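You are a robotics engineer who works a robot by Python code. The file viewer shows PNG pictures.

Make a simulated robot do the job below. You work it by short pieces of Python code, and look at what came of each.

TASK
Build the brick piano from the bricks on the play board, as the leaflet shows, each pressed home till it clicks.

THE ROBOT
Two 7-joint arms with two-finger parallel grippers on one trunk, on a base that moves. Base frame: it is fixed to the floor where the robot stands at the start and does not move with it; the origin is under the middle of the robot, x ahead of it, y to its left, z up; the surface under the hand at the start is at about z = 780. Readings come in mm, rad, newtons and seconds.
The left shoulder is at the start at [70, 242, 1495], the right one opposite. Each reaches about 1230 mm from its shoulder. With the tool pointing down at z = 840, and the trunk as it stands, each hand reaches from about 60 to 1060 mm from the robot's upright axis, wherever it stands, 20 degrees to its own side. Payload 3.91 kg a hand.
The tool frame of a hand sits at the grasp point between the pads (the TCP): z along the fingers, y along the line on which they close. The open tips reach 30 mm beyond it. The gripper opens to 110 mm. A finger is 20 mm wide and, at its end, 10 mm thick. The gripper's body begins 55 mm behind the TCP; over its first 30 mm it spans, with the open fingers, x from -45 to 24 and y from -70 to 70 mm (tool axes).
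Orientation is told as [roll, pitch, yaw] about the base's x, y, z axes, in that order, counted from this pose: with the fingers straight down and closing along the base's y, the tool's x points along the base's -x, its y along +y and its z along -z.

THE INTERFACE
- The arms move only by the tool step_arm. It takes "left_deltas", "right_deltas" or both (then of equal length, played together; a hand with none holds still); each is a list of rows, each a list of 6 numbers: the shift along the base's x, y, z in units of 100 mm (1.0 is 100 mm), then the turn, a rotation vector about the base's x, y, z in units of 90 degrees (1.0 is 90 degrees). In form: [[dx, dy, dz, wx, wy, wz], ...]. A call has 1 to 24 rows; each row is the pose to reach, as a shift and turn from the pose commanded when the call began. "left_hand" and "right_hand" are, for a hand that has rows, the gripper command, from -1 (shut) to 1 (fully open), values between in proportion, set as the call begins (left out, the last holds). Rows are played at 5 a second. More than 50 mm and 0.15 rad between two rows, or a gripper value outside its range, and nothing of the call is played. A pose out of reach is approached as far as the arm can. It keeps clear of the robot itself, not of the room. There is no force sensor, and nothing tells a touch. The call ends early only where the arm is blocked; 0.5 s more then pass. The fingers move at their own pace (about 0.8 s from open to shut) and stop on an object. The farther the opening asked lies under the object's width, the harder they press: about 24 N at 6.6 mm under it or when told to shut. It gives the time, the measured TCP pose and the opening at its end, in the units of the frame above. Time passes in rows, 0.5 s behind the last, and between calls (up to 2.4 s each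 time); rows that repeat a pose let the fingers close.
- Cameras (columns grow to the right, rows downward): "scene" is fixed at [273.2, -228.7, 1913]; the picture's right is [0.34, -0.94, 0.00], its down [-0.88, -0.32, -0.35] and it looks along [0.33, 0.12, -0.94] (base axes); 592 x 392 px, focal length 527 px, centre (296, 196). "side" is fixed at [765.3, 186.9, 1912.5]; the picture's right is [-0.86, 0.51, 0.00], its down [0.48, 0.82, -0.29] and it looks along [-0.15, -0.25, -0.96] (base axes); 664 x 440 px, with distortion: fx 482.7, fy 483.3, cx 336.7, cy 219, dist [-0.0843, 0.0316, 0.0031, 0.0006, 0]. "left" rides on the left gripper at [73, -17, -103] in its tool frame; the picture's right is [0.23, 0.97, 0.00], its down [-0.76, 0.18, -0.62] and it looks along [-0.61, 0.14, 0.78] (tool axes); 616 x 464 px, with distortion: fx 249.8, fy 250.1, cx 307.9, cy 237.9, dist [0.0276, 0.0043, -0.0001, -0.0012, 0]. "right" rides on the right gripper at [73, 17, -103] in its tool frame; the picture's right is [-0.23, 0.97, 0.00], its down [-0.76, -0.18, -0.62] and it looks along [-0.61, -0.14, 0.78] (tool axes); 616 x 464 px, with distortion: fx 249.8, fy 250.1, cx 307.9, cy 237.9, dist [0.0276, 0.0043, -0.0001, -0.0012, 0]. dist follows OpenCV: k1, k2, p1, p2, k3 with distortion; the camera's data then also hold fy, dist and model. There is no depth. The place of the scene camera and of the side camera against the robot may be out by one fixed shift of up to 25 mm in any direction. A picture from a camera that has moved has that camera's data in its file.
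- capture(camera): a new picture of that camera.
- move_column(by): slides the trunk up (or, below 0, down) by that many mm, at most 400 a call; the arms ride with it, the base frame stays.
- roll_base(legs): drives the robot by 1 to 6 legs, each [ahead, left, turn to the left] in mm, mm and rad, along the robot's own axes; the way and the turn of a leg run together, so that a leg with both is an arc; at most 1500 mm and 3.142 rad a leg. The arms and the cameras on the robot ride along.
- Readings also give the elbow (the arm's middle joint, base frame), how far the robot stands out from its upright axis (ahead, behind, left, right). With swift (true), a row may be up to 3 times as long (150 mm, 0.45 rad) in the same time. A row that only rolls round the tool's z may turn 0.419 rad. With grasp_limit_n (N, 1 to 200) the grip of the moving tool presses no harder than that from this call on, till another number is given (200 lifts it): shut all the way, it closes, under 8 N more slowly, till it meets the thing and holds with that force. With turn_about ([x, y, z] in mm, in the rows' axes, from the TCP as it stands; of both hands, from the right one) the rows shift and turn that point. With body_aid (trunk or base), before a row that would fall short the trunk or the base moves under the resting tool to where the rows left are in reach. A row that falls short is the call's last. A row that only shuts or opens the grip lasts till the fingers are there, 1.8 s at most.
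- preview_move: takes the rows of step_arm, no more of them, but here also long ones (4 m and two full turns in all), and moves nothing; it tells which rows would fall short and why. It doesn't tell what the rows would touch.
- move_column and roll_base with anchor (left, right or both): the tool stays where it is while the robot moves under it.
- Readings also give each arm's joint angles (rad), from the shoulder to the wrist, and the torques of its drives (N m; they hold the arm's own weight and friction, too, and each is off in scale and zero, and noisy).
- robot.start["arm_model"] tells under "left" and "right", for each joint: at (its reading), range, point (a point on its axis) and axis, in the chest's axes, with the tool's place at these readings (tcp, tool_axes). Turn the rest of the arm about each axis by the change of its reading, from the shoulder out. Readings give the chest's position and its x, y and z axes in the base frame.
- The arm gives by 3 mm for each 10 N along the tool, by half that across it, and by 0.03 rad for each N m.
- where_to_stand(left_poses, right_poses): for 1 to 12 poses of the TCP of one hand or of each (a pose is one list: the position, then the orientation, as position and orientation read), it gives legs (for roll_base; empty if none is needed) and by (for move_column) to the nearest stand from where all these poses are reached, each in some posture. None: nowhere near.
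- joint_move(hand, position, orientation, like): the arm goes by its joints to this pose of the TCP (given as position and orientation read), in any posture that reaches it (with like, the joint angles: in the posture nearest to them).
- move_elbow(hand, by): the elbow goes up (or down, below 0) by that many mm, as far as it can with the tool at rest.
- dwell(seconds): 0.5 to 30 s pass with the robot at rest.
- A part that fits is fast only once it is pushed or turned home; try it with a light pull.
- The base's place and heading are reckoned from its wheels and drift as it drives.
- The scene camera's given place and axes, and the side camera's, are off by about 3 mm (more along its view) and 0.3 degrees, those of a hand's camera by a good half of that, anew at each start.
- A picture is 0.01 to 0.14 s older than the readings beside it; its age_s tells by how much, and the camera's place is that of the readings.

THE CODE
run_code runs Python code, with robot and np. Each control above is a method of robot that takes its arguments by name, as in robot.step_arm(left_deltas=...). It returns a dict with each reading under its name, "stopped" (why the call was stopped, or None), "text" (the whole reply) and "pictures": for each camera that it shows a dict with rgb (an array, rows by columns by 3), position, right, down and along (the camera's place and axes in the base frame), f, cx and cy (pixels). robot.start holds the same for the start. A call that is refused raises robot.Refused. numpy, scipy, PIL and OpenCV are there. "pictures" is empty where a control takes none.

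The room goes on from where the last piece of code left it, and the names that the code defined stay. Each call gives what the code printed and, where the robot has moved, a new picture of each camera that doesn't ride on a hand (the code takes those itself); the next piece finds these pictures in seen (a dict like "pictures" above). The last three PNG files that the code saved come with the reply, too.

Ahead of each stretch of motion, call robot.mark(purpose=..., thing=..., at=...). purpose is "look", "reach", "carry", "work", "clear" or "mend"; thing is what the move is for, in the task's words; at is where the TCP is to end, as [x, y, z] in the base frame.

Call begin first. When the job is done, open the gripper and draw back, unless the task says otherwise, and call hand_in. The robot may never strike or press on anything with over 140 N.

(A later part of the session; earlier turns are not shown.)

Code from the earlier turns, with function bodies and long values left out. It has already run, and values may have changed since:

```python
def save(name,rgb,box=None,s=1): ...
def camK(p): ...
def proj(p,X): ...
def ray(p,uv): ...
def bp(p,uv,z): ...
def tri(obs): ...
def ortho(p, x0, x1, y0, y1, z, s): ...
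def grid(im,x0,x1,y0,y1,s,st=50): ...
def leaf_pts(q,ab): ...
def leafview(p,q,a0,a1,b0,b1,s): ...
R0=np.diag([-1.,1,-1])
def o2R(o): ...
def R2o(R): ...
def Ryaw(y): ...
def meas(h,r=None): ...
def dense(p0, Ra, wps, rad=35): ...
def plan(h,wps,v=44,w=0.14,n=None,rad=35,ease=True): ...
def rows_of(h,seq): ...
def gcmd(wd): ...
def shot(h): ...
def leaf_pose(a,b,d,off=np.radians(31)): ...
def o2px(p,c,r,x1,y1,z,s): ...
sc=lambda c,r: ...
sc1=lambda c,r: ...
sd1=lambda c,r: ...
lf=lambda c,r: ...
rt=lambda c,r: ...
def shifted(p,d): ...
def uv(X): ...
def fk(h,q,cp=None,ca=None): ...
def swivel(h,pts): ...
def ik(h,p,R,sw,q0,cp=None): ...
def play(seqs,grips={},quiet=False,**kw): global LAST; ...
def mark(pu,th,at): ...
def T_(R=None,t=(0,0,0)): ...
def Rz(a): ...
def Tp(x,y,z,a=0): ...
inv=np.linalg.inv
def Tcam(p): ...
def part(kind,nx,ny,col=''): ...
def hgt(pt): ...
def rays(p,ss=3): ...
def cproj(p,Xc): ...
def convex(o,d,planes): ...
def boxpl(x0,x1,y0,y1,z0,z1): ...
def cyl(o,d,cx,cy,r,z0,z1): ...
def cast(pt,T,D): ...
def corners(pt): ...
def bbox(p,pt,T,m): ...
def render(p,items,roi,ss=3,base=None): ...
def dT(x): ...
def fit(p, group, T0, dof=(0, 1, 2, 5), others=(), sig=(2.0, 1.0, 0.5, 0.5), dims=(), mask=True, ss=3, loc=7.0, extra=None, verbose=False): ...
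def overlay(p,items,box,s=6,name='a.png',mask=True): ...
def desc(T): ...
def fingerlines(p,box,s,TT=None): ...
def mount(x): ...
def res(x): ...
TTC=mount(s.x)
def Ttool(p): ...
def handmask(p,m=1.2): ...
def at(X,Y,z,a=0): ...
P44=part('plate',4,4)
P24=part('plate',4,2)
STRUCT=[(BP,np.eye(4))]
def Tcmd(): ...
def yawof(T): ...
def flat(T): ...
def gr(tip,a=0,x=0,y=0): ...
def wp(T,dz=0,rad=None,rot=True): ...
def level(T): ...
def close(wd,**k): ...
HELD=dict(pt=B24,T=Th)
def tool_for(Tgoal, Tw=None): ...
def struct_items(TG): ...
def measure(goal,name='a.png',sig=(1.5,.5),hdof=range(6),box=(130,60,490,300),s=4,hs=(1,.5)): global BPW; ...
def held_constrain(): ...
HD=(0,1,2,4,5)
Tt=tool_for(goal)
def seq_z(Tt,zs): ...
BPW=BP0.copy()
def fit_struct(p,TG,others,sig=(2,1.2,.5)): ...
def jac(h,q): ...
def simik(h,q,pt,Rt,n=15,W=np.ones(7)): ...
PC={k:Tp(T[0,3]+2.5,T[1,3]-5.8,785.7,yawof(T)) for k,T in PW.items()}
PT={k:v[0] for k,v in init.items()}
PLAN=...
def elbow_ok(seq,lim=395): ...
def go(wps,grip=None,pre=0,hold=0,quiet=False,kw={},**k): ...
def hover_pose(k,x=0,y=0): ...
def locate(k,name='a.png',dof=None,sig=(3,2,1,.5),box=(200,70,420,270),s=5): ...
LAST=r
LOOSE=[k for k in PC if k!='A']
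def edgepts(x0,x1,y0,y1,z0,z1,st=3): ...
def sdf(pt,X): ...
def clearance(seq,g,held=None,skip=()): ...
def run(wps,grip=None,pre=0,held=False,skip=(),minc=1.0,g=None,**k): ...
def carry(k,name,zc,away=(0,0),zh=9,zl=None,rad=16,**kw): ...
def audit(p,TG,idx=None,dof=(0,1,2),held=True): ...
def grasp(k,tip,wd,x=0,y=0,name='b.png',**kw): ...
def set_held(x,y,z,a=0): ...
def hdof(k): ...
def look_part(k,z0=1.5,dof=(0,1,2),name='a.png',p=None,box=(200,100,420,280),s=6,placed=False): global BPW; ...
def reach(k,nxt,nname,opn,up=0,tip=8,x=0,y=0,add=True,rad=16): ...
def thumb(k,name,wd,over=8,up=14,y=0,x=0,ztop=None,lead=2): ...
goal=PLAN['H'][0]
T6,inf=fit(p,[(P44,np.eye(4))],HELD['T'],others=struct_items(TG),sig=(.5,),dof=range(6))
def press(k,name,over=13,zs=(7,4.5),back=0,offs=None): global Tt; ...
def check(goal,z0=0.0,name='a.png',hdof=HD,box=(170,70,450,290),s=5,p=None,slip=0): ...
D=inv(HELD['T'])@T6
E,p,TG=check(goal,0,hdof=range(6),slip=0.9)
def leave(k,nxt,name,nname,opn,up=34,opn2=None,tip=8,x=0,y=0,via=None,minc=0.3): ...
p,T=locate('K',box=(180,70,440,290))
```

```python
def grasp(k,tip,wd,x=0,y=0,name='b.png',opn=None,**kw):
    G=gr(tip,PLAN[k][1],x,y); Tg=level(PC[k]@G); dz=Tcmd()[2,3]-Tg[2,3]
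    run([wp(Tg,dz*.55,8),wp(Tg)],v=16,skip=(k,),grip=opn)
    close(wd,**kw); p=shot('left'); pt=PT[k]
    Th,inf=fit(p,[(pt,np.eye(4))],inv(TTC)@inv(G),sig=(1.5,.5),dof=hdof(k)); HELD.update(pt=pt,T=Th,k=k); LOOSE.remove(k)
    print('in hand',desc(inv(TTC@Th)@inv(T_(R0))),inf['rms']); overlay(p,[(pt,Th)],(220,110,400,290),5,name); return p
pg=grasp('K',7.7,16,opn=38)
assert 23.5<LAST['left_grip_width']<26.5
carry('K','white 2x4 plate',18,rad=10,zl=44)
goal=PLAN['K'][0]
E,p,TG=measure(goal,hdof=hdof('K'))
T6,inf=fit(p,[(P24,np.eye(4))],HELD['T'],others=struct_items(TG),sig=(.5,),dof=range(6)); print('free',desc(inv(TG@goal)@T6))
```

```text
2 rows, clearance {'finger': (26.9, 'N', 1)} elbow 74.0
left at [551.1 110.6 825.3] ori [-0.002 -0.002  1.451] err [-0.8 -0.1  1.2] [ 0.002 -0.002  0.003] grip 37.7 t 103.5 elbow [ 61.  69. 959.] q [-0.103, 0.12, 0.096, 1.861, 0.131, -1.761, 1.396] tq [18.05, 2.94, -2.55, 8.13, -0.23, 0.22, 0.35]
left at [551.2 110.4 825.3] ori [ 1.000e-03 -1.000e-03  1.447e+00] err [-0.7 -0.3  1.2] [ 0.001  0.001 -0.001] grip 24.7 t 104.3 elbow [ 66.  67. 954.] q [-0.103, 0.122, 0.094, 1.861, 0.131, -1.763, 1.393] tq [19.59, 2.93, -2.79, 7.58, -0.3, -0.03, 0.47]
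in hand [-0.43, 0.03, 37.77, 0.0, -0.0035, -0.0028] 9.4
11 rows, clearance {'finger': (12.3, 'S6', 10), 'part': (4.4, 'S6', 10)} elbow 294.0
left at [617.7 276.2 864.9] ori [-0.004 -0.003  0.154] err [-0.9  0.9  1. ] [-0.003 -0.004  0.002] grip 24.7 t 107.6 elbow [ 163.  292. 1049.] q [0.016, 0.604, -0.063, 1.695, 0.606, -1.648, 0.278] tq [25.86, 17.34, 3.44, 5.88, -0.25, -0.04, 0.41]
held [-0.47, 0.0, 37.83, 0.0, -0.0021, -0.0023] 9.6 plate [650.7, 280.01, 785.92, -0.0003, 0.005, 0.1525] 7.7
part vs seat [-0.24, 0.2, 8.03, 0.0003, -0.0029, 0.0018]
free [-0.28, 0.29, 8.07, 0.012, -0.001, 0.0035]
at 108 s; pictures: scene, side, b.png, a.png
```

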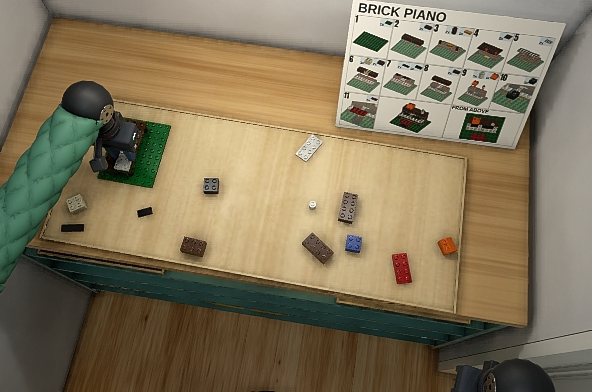

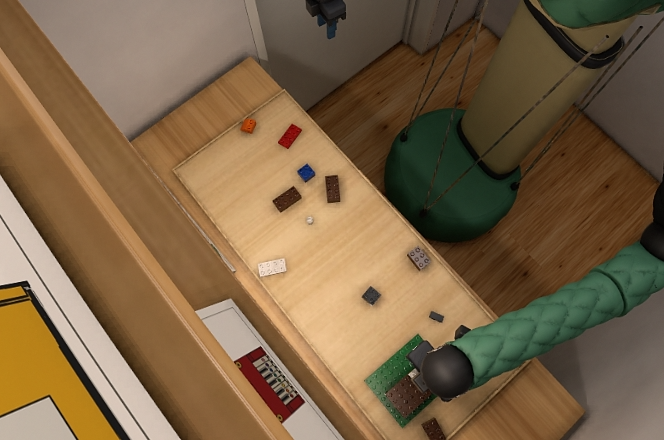

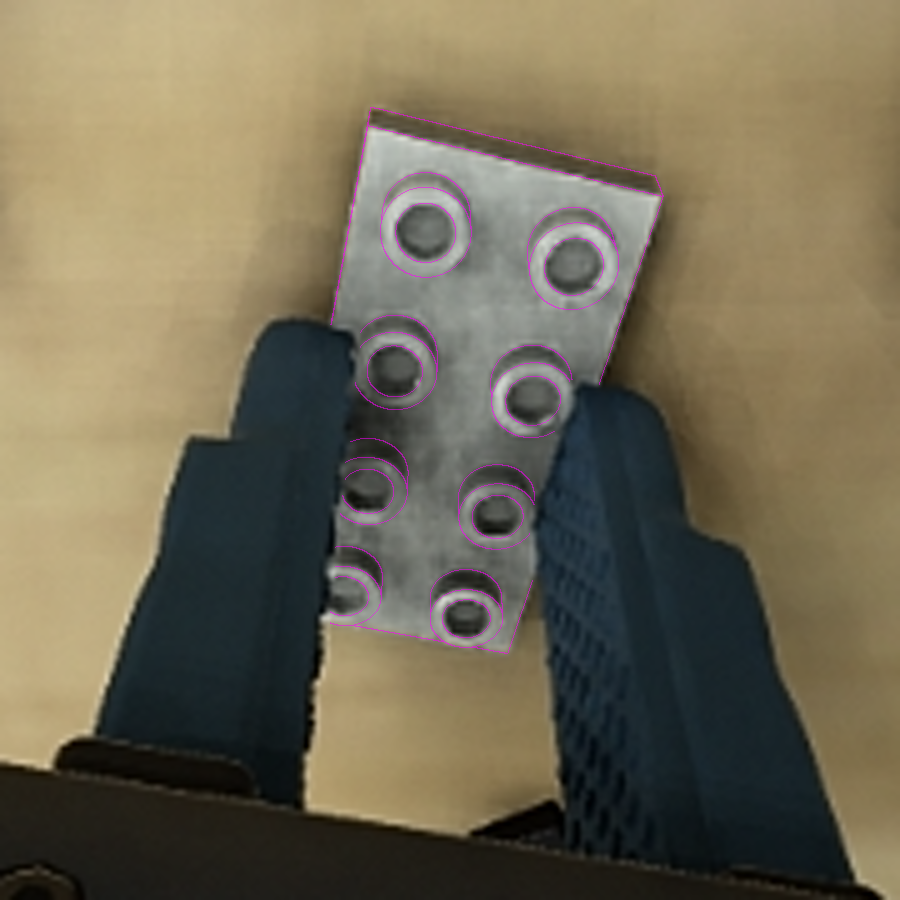

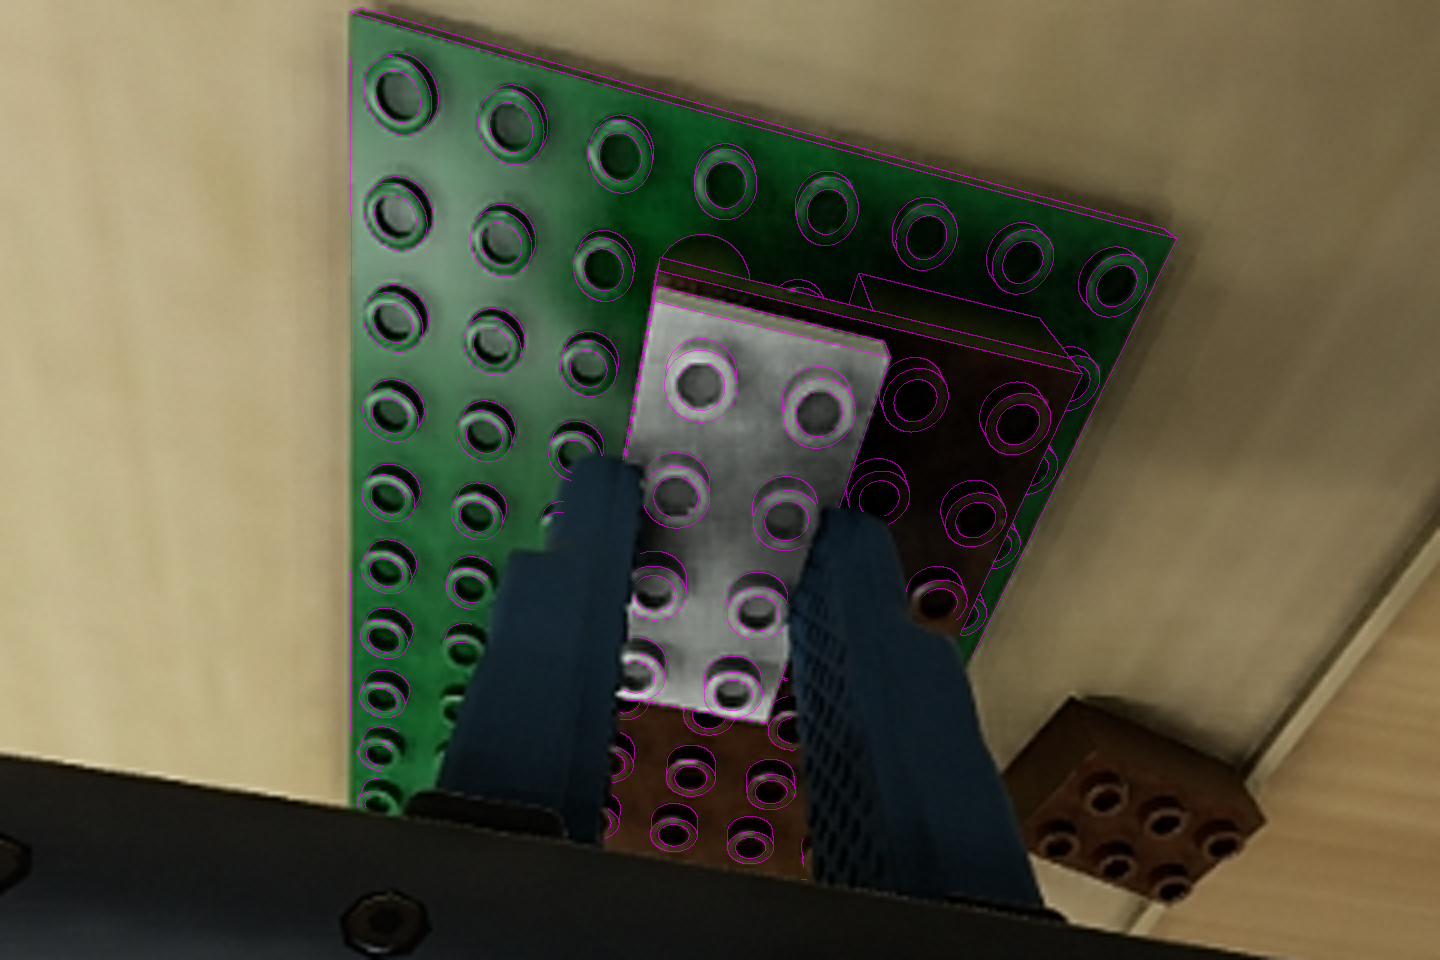

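```python
press('K','white 2x4 plate',over=15,zs=(6,4),back=-0.9)
E,p,TG=check(goal,0,hdof=range(6),slip=0.9)
```

```text
left at [616.8 274.7 855.9] ori [-0.002 -0.003  0.154] err [-2.1 -0.4  0.9] [-0.002 -0.003  0.004] grip 24.7 t 110.3 elbow [ 161.  292. 1046.] q [0.016, 0.6, -0.07, 1.681, 0.6, -1.634, 0.274] tq [24.16, 17.13, 3.84, 6.42, -0.09, 0.07, 0.36]
held [-0.33, 0.25, 36.94, -0.0092, -0.0014, -0.0019] 10.3 plate [650.56, 279.98, 785.95, -0.0013, 0.0046, 0.1516] 8.6
height if centred 0.06 free [0.06, 0.03, -0.04, 0.0104, -0.0032, 0.0004]
at 110 s; pictures: scene, side, a.png
```

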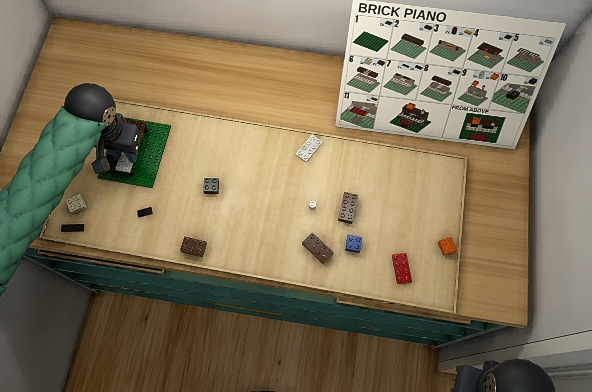

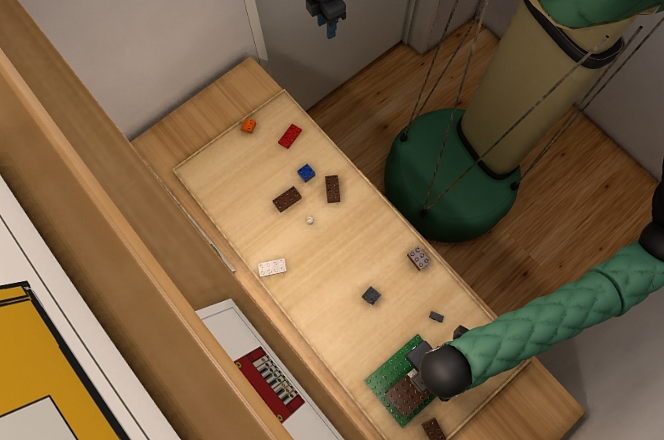

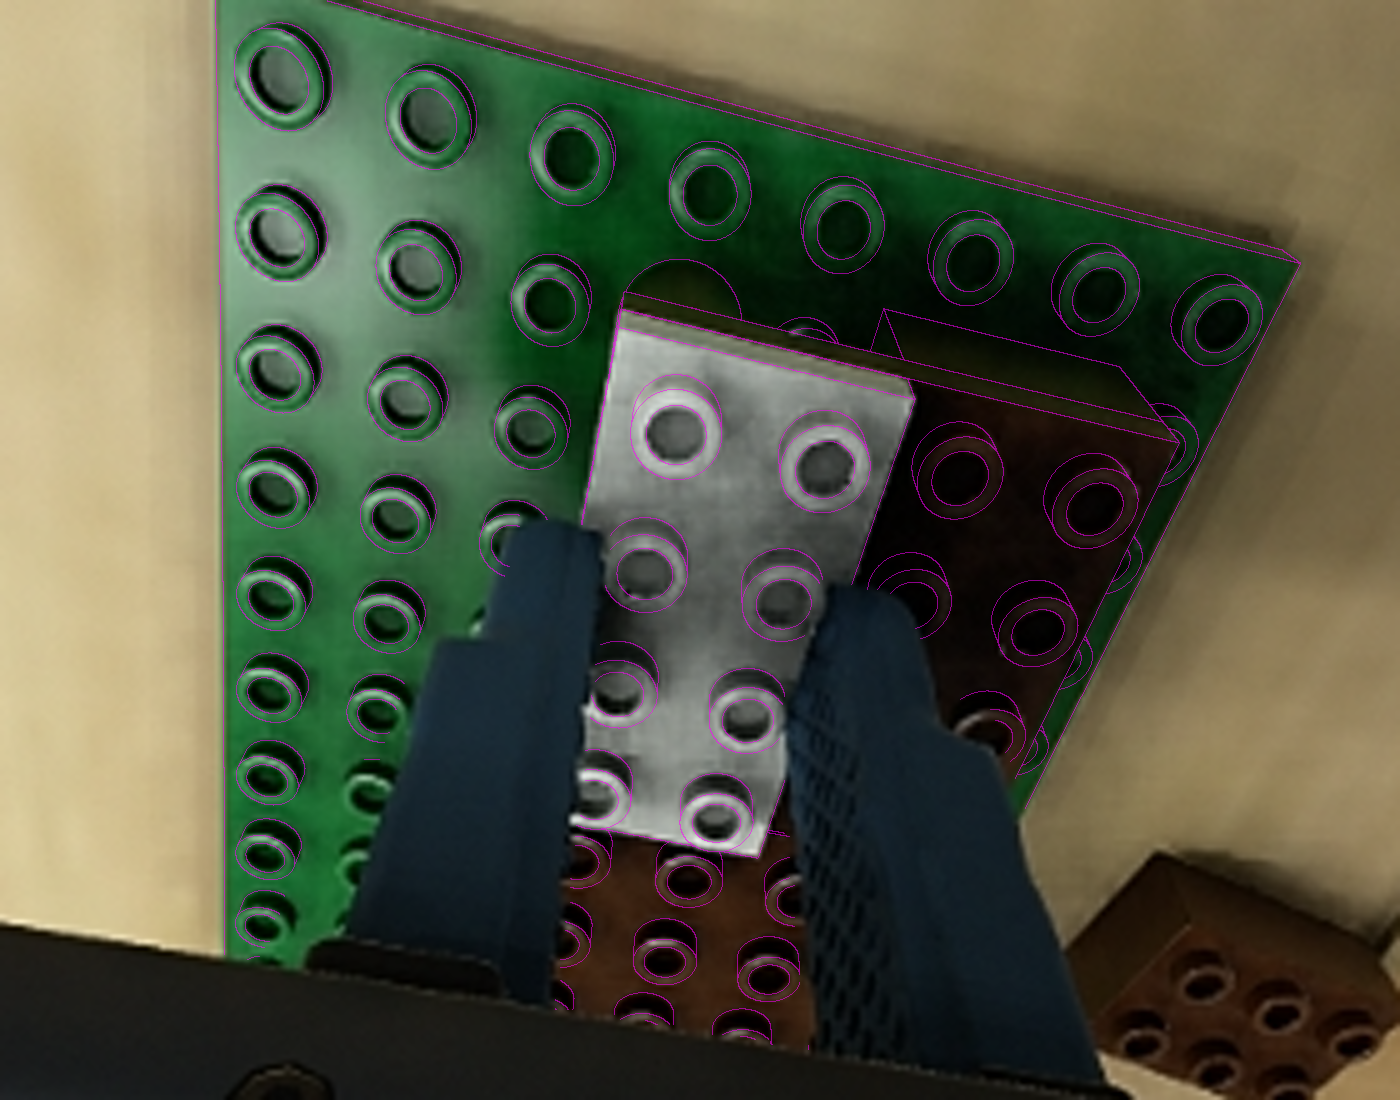

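```python
leave('K','L','white 2x4 plate','second white 2x4 plate',36,up=20,tip=7.7)
p,T=locate('L',box=(180,70,440,290),name='c.png')
```

```text
11 rows, clearance {'finger': (3.2, 'S8', 0)} elbow 295.0
left at [793.7 -95.3 848.6] ori [-0.002 -0.003 -0.323] err [-0.4 -0.7  0.4] [-0.003 -0.002  0.003] grip 35.8 t 114.0 elbow [ 346.   62. 1032.] q [0.456, 0.234, -0.539, 1.37, 0.419, -1.655, 0.14] tq [47.34, -0.34, 1.0, 7.57, -0.21, 0.09, 0.44]
L was [794.11, -94.58, 785.76, 0.0, 0.0, -0.326] now [793.12, -94.04, 786.39, -0.0, 0.0, -0.3257] 10.4 [0.01 0.01 0.04 0.  ]
at 114 s; pictures: scene, side, c.png
```

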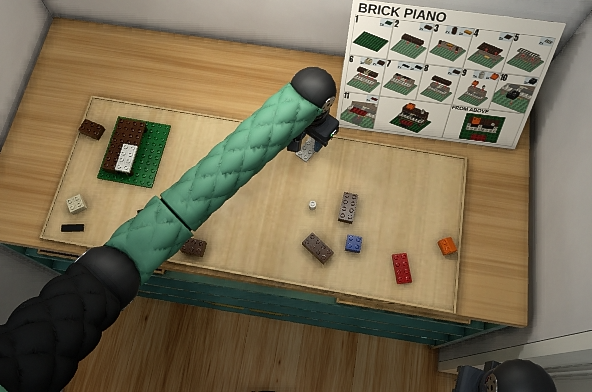

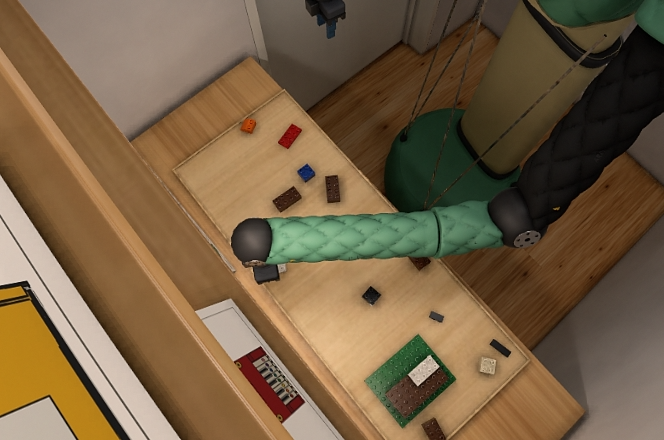

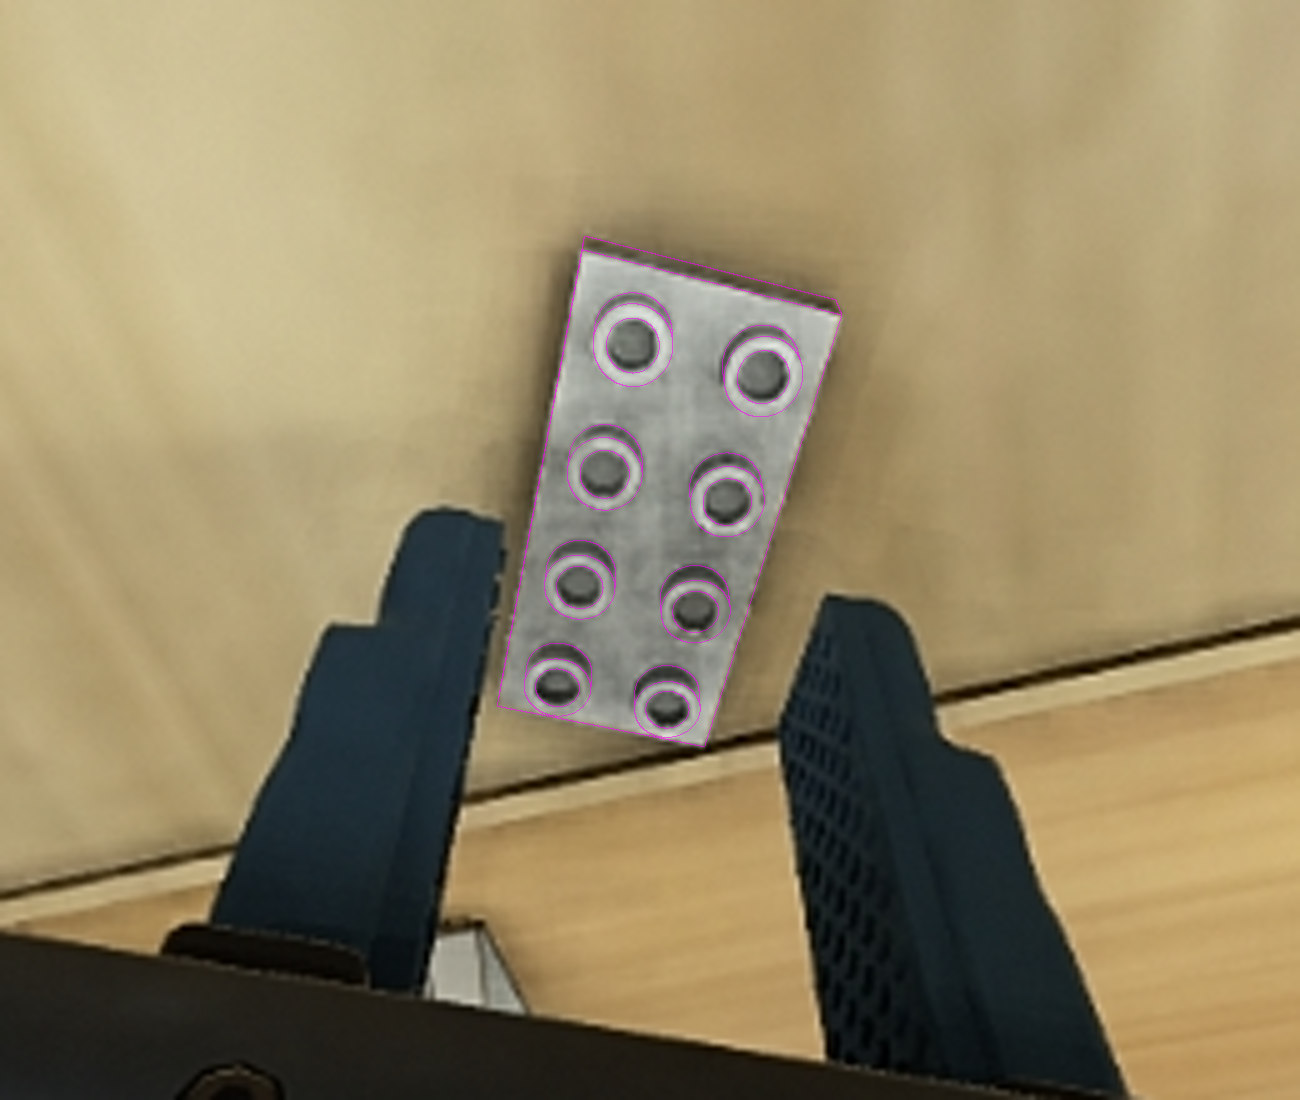

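```python
pg=grasp('L',7.7,16)
assert 23.5<LAST['left_grip_width']<26.5
carry('L','second white 2x4 plate',20,away=(2,0),rad=10,zl=44)
goal=PLAN['L'][0]
E,p,TG=measure(goal,hdof=hdof('L'))
audit(p,TG,idx=[8],dof=range(6))
```

```text
2 rows, clearance {'finger': (99, None)} elbow 62.0
left at [791.3 -92.4 825.6] ori [-0.002 -0.003 -0.323] err [-1.8  1.6  1.5] [-0.003 -0.002  0.003] grip 35.8 t 114.9 elbow [ 343.   59. 1030.] q [0.45, 0.229, -0.545, 1.33, 0.412, -1.613, 0.129] tq [46.05, 0.52, -0.08, 7.33, -0.41, 0.07, 0.5]
left at [790.9 -92.4 825.3] ori [-0.002 -0.001 -0.323] err [-2.2  1.6  1.2] [-0.002 -0.     0.003] grip 24.6 t 115.4 elbow [ 343.   59. 1030.] q [0.45, 0.229, -0.545, 1.33, 0.412, -1.613, 0.129] tq [45.08, -1.3, 0.56, 7.94, -0.29, 0.12, 0.48]
in hand [-0.89, -0.07, 37.75, -0.0, -0.0002, 0.0014] 10.7
12 rows, clearance {'finger': (12.2, 'S7', 11), 'part': (3.5, 'S8', 11)} elbow 274.0
left at [681.6 285.5 864.5] ori [0.001 0.002 0.157] err [-2.   0.5 -0.3] [0.001 0.002 0.003] grip 24.6 t 118.8 elbow [ 224.  273. 1050.] q [0.159, 0.585, -0.115, 1.548, 0.593, -1.646, 0.241] tq [31.65, 17.39, 3.3, 6.11, -0.22, -0.01, 0.37]
held [-1.01, 0.02, 37.63, -0.0, -0.0055, 0.0016] 9.4 plate [650.54, 280.78, 786.52, -0.001, 0.0012, 0.1494] 7.8
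part vs seat [2.07, -0.8, 8.71, 0.001, 0.0043, 0.0029]
part 8 plate off its seat by ([0.06, 0.15, -0.33, 0.0097, -0.0021, 0.0], array([0.01, 0.  , 0.02, 0.  , 0.  , 0.  ], dtype=float32))
at 119 s; pictures: scene, side, b.png, a.png
```

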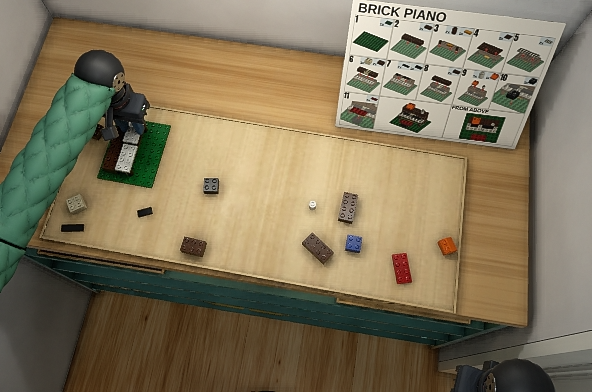

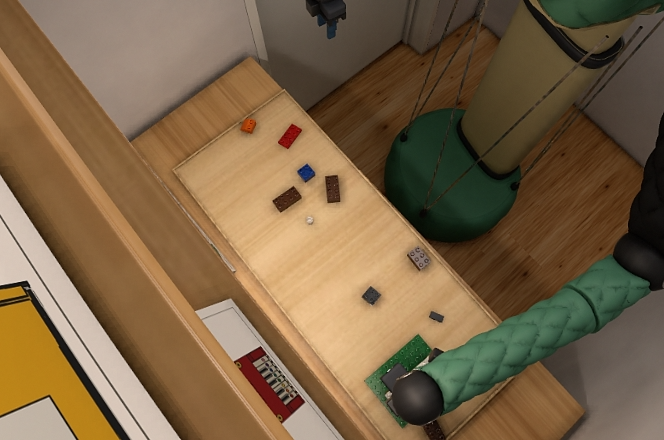

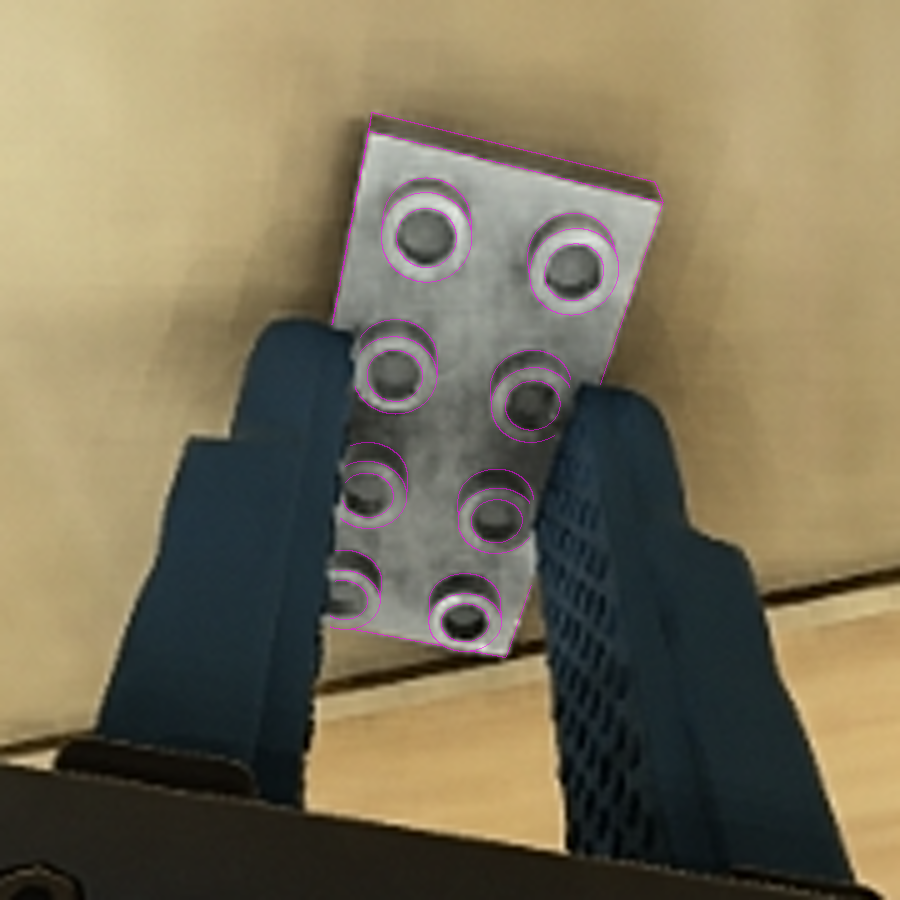

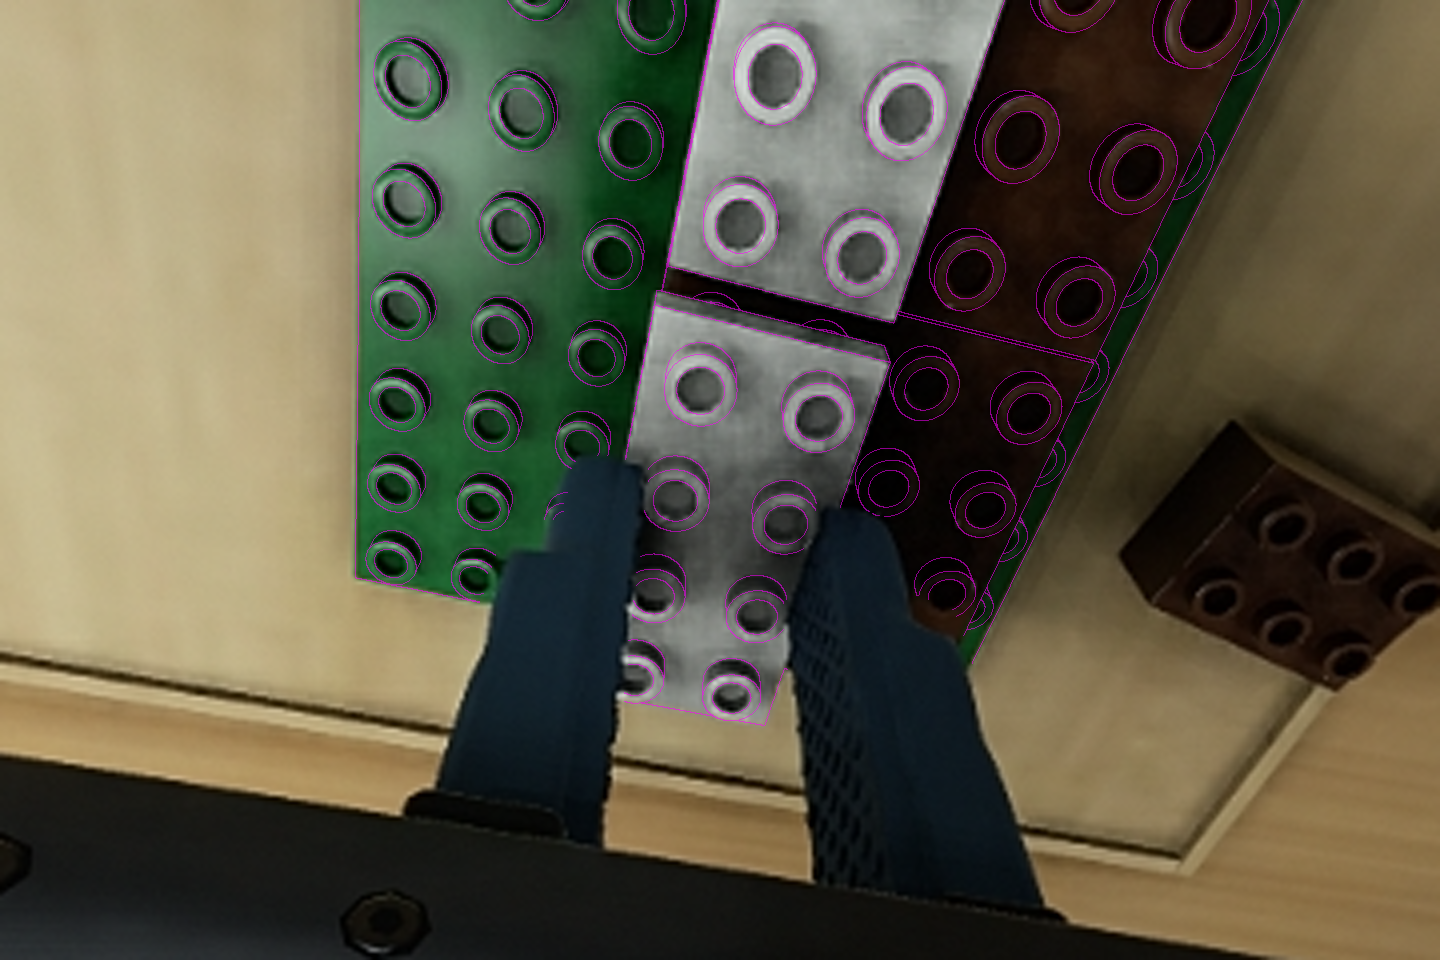

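```python
press('L','second white 2x4 plate',over=15,zs=(7.5,5.6,4.6),back=-0.8,offs=[(.8,0),(.6,0),(.1,0)])
E,p,TG=check(goal,0,hdof=range(6),slip=0.8)
audit(p,TG,idx=[6,7,8],dof=range(6))
```

```text
left at [679.7 286.2 855.6] ori [0.001 0.    0.157] err [-1.7  0.7  0.3] [0.001 0.    0.006] grip 24.7 t 121.6 elbow [ 220.  273. 1049.] q [0.154, 0.583, -0.117, 1.539, 0.588, -1.628, 0.237] tq [32.44, 16.59, 2.9, 7.44, -0.24, -0.14, 0.44]
held [-0.77, 0.2, 36.77, -0.0067, -0.0035, 0.0016] 10.6 plate [650.42, 280.76, 786.46, -0.0022, 0.0022, 0.1483] 8.7
height if centred 0.07 free [-0.07, 0.06, 0.15, 0.0089, 0.0013, 0.0011]
part 6 plate off its seat by ([-0.02, -0.15, 0.32, -0.0059, 0.0016, 0.0029], array([0.01, 0.01, 0.02, 0.  , 0.  , 0.  ], dtype=float32))
part 7 plate off its seat by ([-0.0, 0.09, -0.03, 0.0041, -0.0004, 0.0022], array([0.03, 0.02, 0.05, 0.  , 0.  , 0.  ], dtype=float32))
part 8 plate off its seat by ([0.04, 0.05, 0.01, 0.0085, -0.0027, -0.0005], array([0.01, 0.  , 0.02, 0.  , 0.  , 0.  ], dtype=float32))
at 122 s; pictures: scene, side, a.png
```

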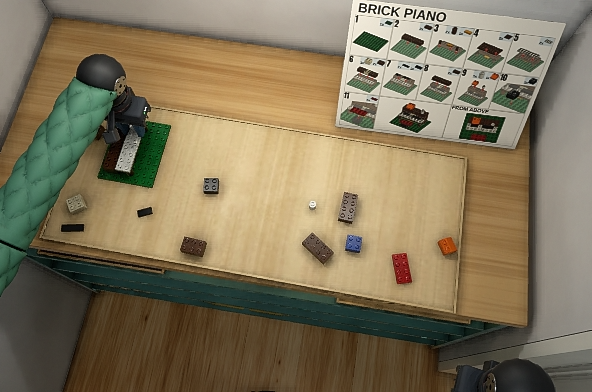

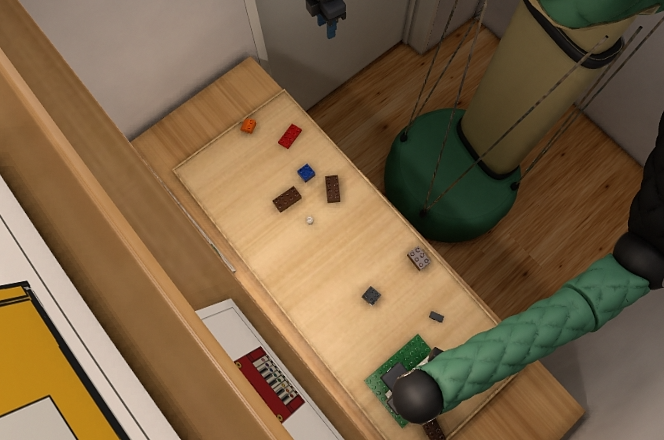

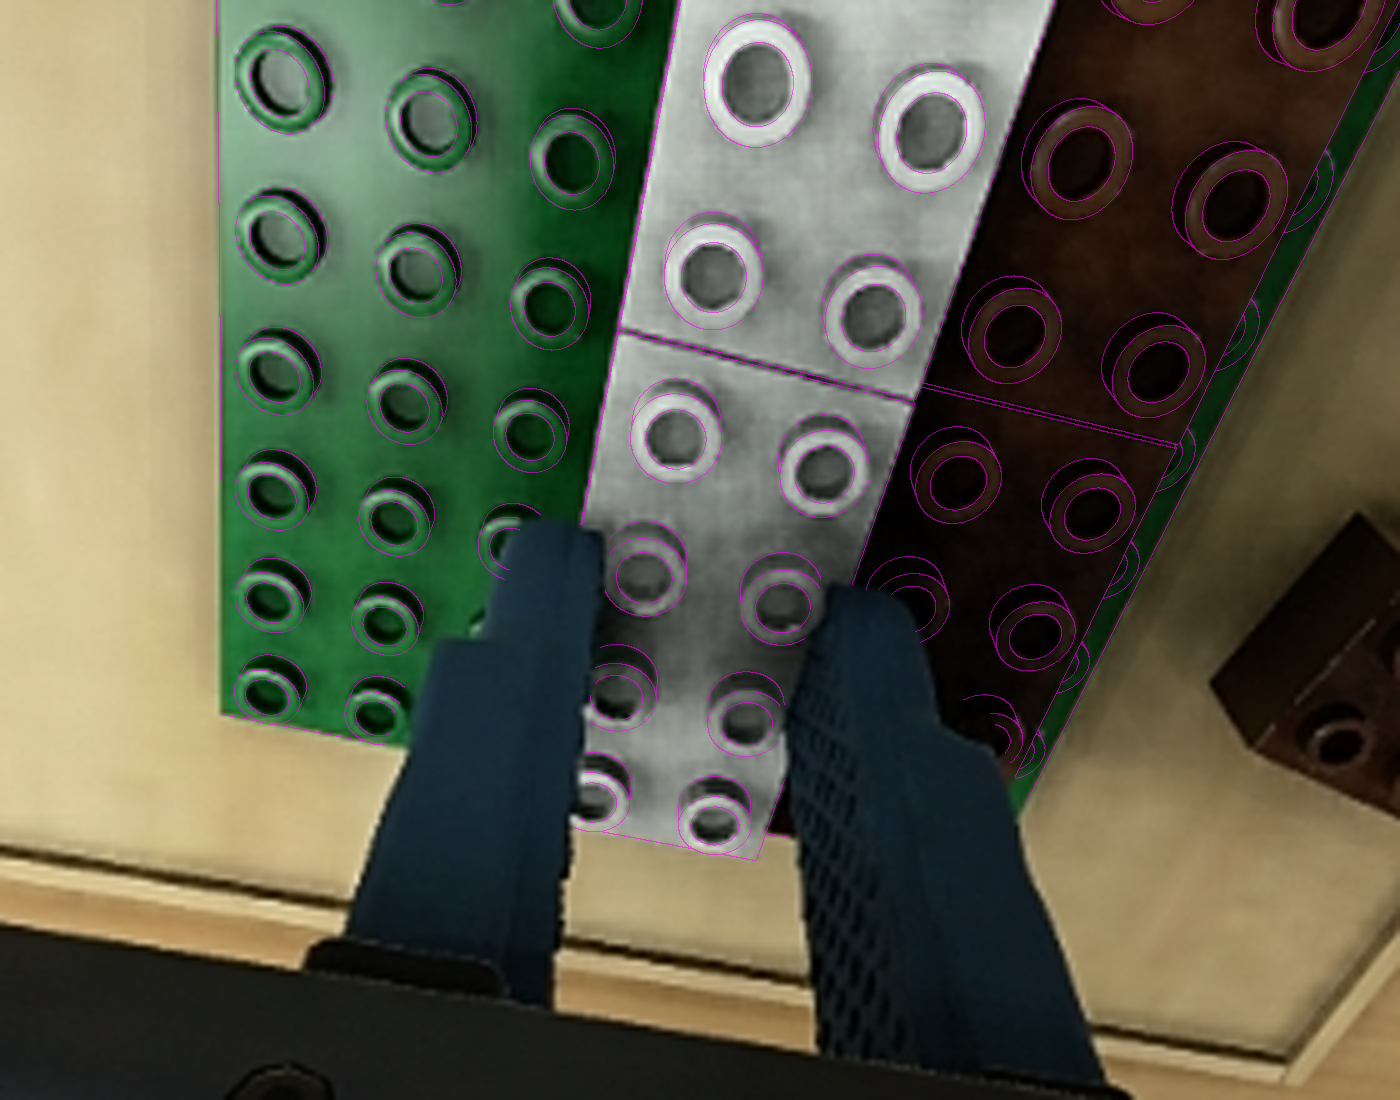

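```python
leave('L','E','second white 2x4 plate','brown 2x3 brick',46,up=20,tip=13.3,via=8)
p,T=locate('E',box=(180,70,440,290),name='c.png')
```

```text
12 rows, clearance {'finger': (3.6, 'S7', 0)} elbow 270.0
left at [663.4 396.4 862.6] ori [1.000e-03 0.000e+00 1.517e+00] err [-1.7  0.   1. ] [0.    0.001 0.006] grip 45.8 t 124.9 elbow [ 223.  203. 1017.] q [0.169, 0.41, 0.272, 1.447, 0.344, -1.723, 1.215] tq [30.86, 15.84, -0.65, 8.01, -0.27, 0.03, 0.51]
E was [665.11, 396.36, 786.4, 0.0, 0.0, 1.5112] now [665.44, 395.98, 785.91, 0.0, 0.0, 1.4998] 5.7 [0.02 0.01 0.05 0.  ]
at 125 s; pictures: scene, side, c.png
```

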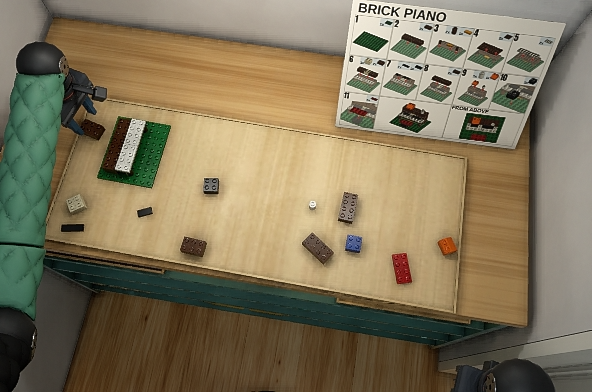

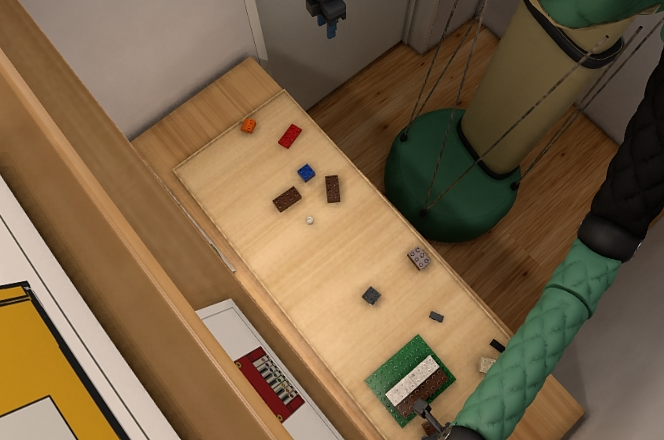

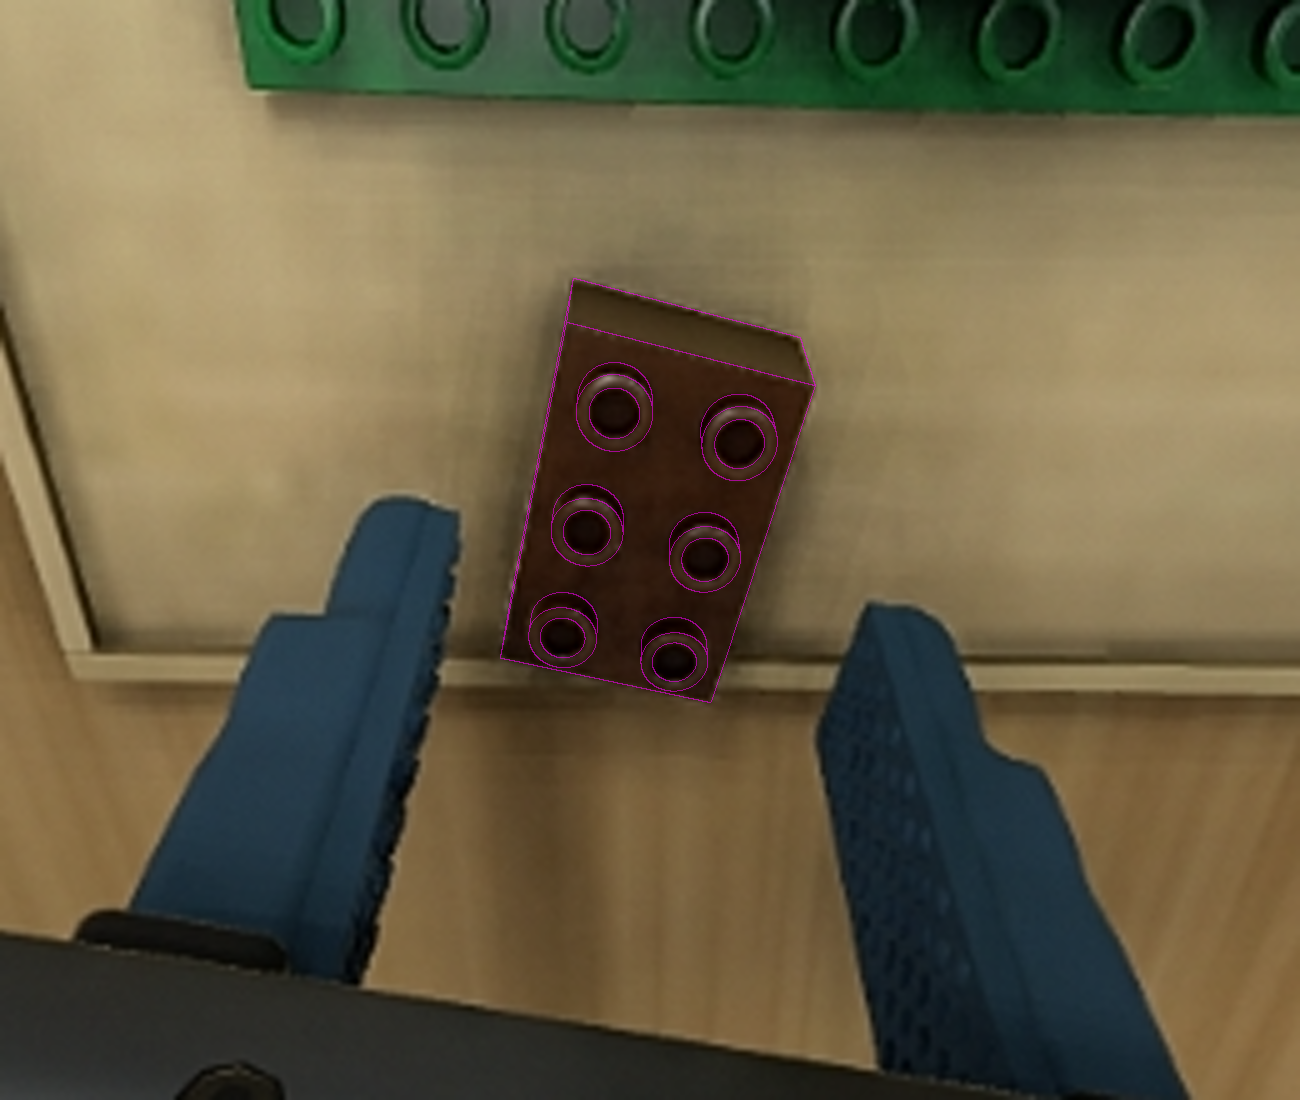

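```python
pg=grasp('E',13.5,22)
carry('E','brown 2x3 brick',18,away=(0,2),rad=8)
goal=PLAN['E'][0]
E,p,TG=measure(goal,hdof=hdof('E'))
```

```text
3 rows, clearance {'finger': (31.6, 'S0', 2)} elbow 204.0
left at [664.6 397.  830.2] ori [0.005 0.002 1.503] err [-0.8  1.   0.8] [-0.002  0.005  0.003] grip 45.8 t 126.0 elbow [ 220.  198. 1013.] q [0.168, 0.401, 0.262, 1.391, 0.337, -1.663, 1.192] tq [30.83, 17.37, -1.3, 6.54, -0.21, 0.18, 0.4]
left at [664.9 396.7 830.2] ori [0.005 0.002 1.503] err [-0.5  0.7  0.8] [-0.002  0.005  0.003] grip 30.6 t 126.8 elbow [ 220.  194. 1012.] q [0.168, 0.401, 0.262, 1.389, 0.337, -1.665, 1.192] tq [31.17, 17.67, 0.0, 7.95, -0.25, 0.22, 0.45]
in hand [-0.42, -0.05, 43.23, 0.0, 0.0109, 0.0088] 5.1
12 rows, clearance {'finger': (11.3, 'S8', 11), 'part': (3.4, 'S8', 11)} elbow 311.0
left at [602.8 309.1 871.3] ori [ 0.004 -0.002  0.162] err [-2.3  0.8  0.6] [ 0.004 -0.001  0.004] grip 30.6 t 129.7 elbow [ 147.  307. 1053.] q [-0.016, 0.628, -0.01, 1.698, 0.625, -1.648, 0.246] tq [23.72, 18.71, 2.68, 4.88, -0.23, -0.09, 0.63]
held [-0.84, -0.04, 43.37, -0.0001, 0.0001, 0.0105] 5.3 plate [650.32, 280.01, 786.06, -0.0022, 0.003, 0.146] 10.8
part vs seat [0.08, 2.53, 9.22, 0.0023, -0.0031, 0.0017]
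at 130 s; pictures: scene, side, b.png, a.png
```

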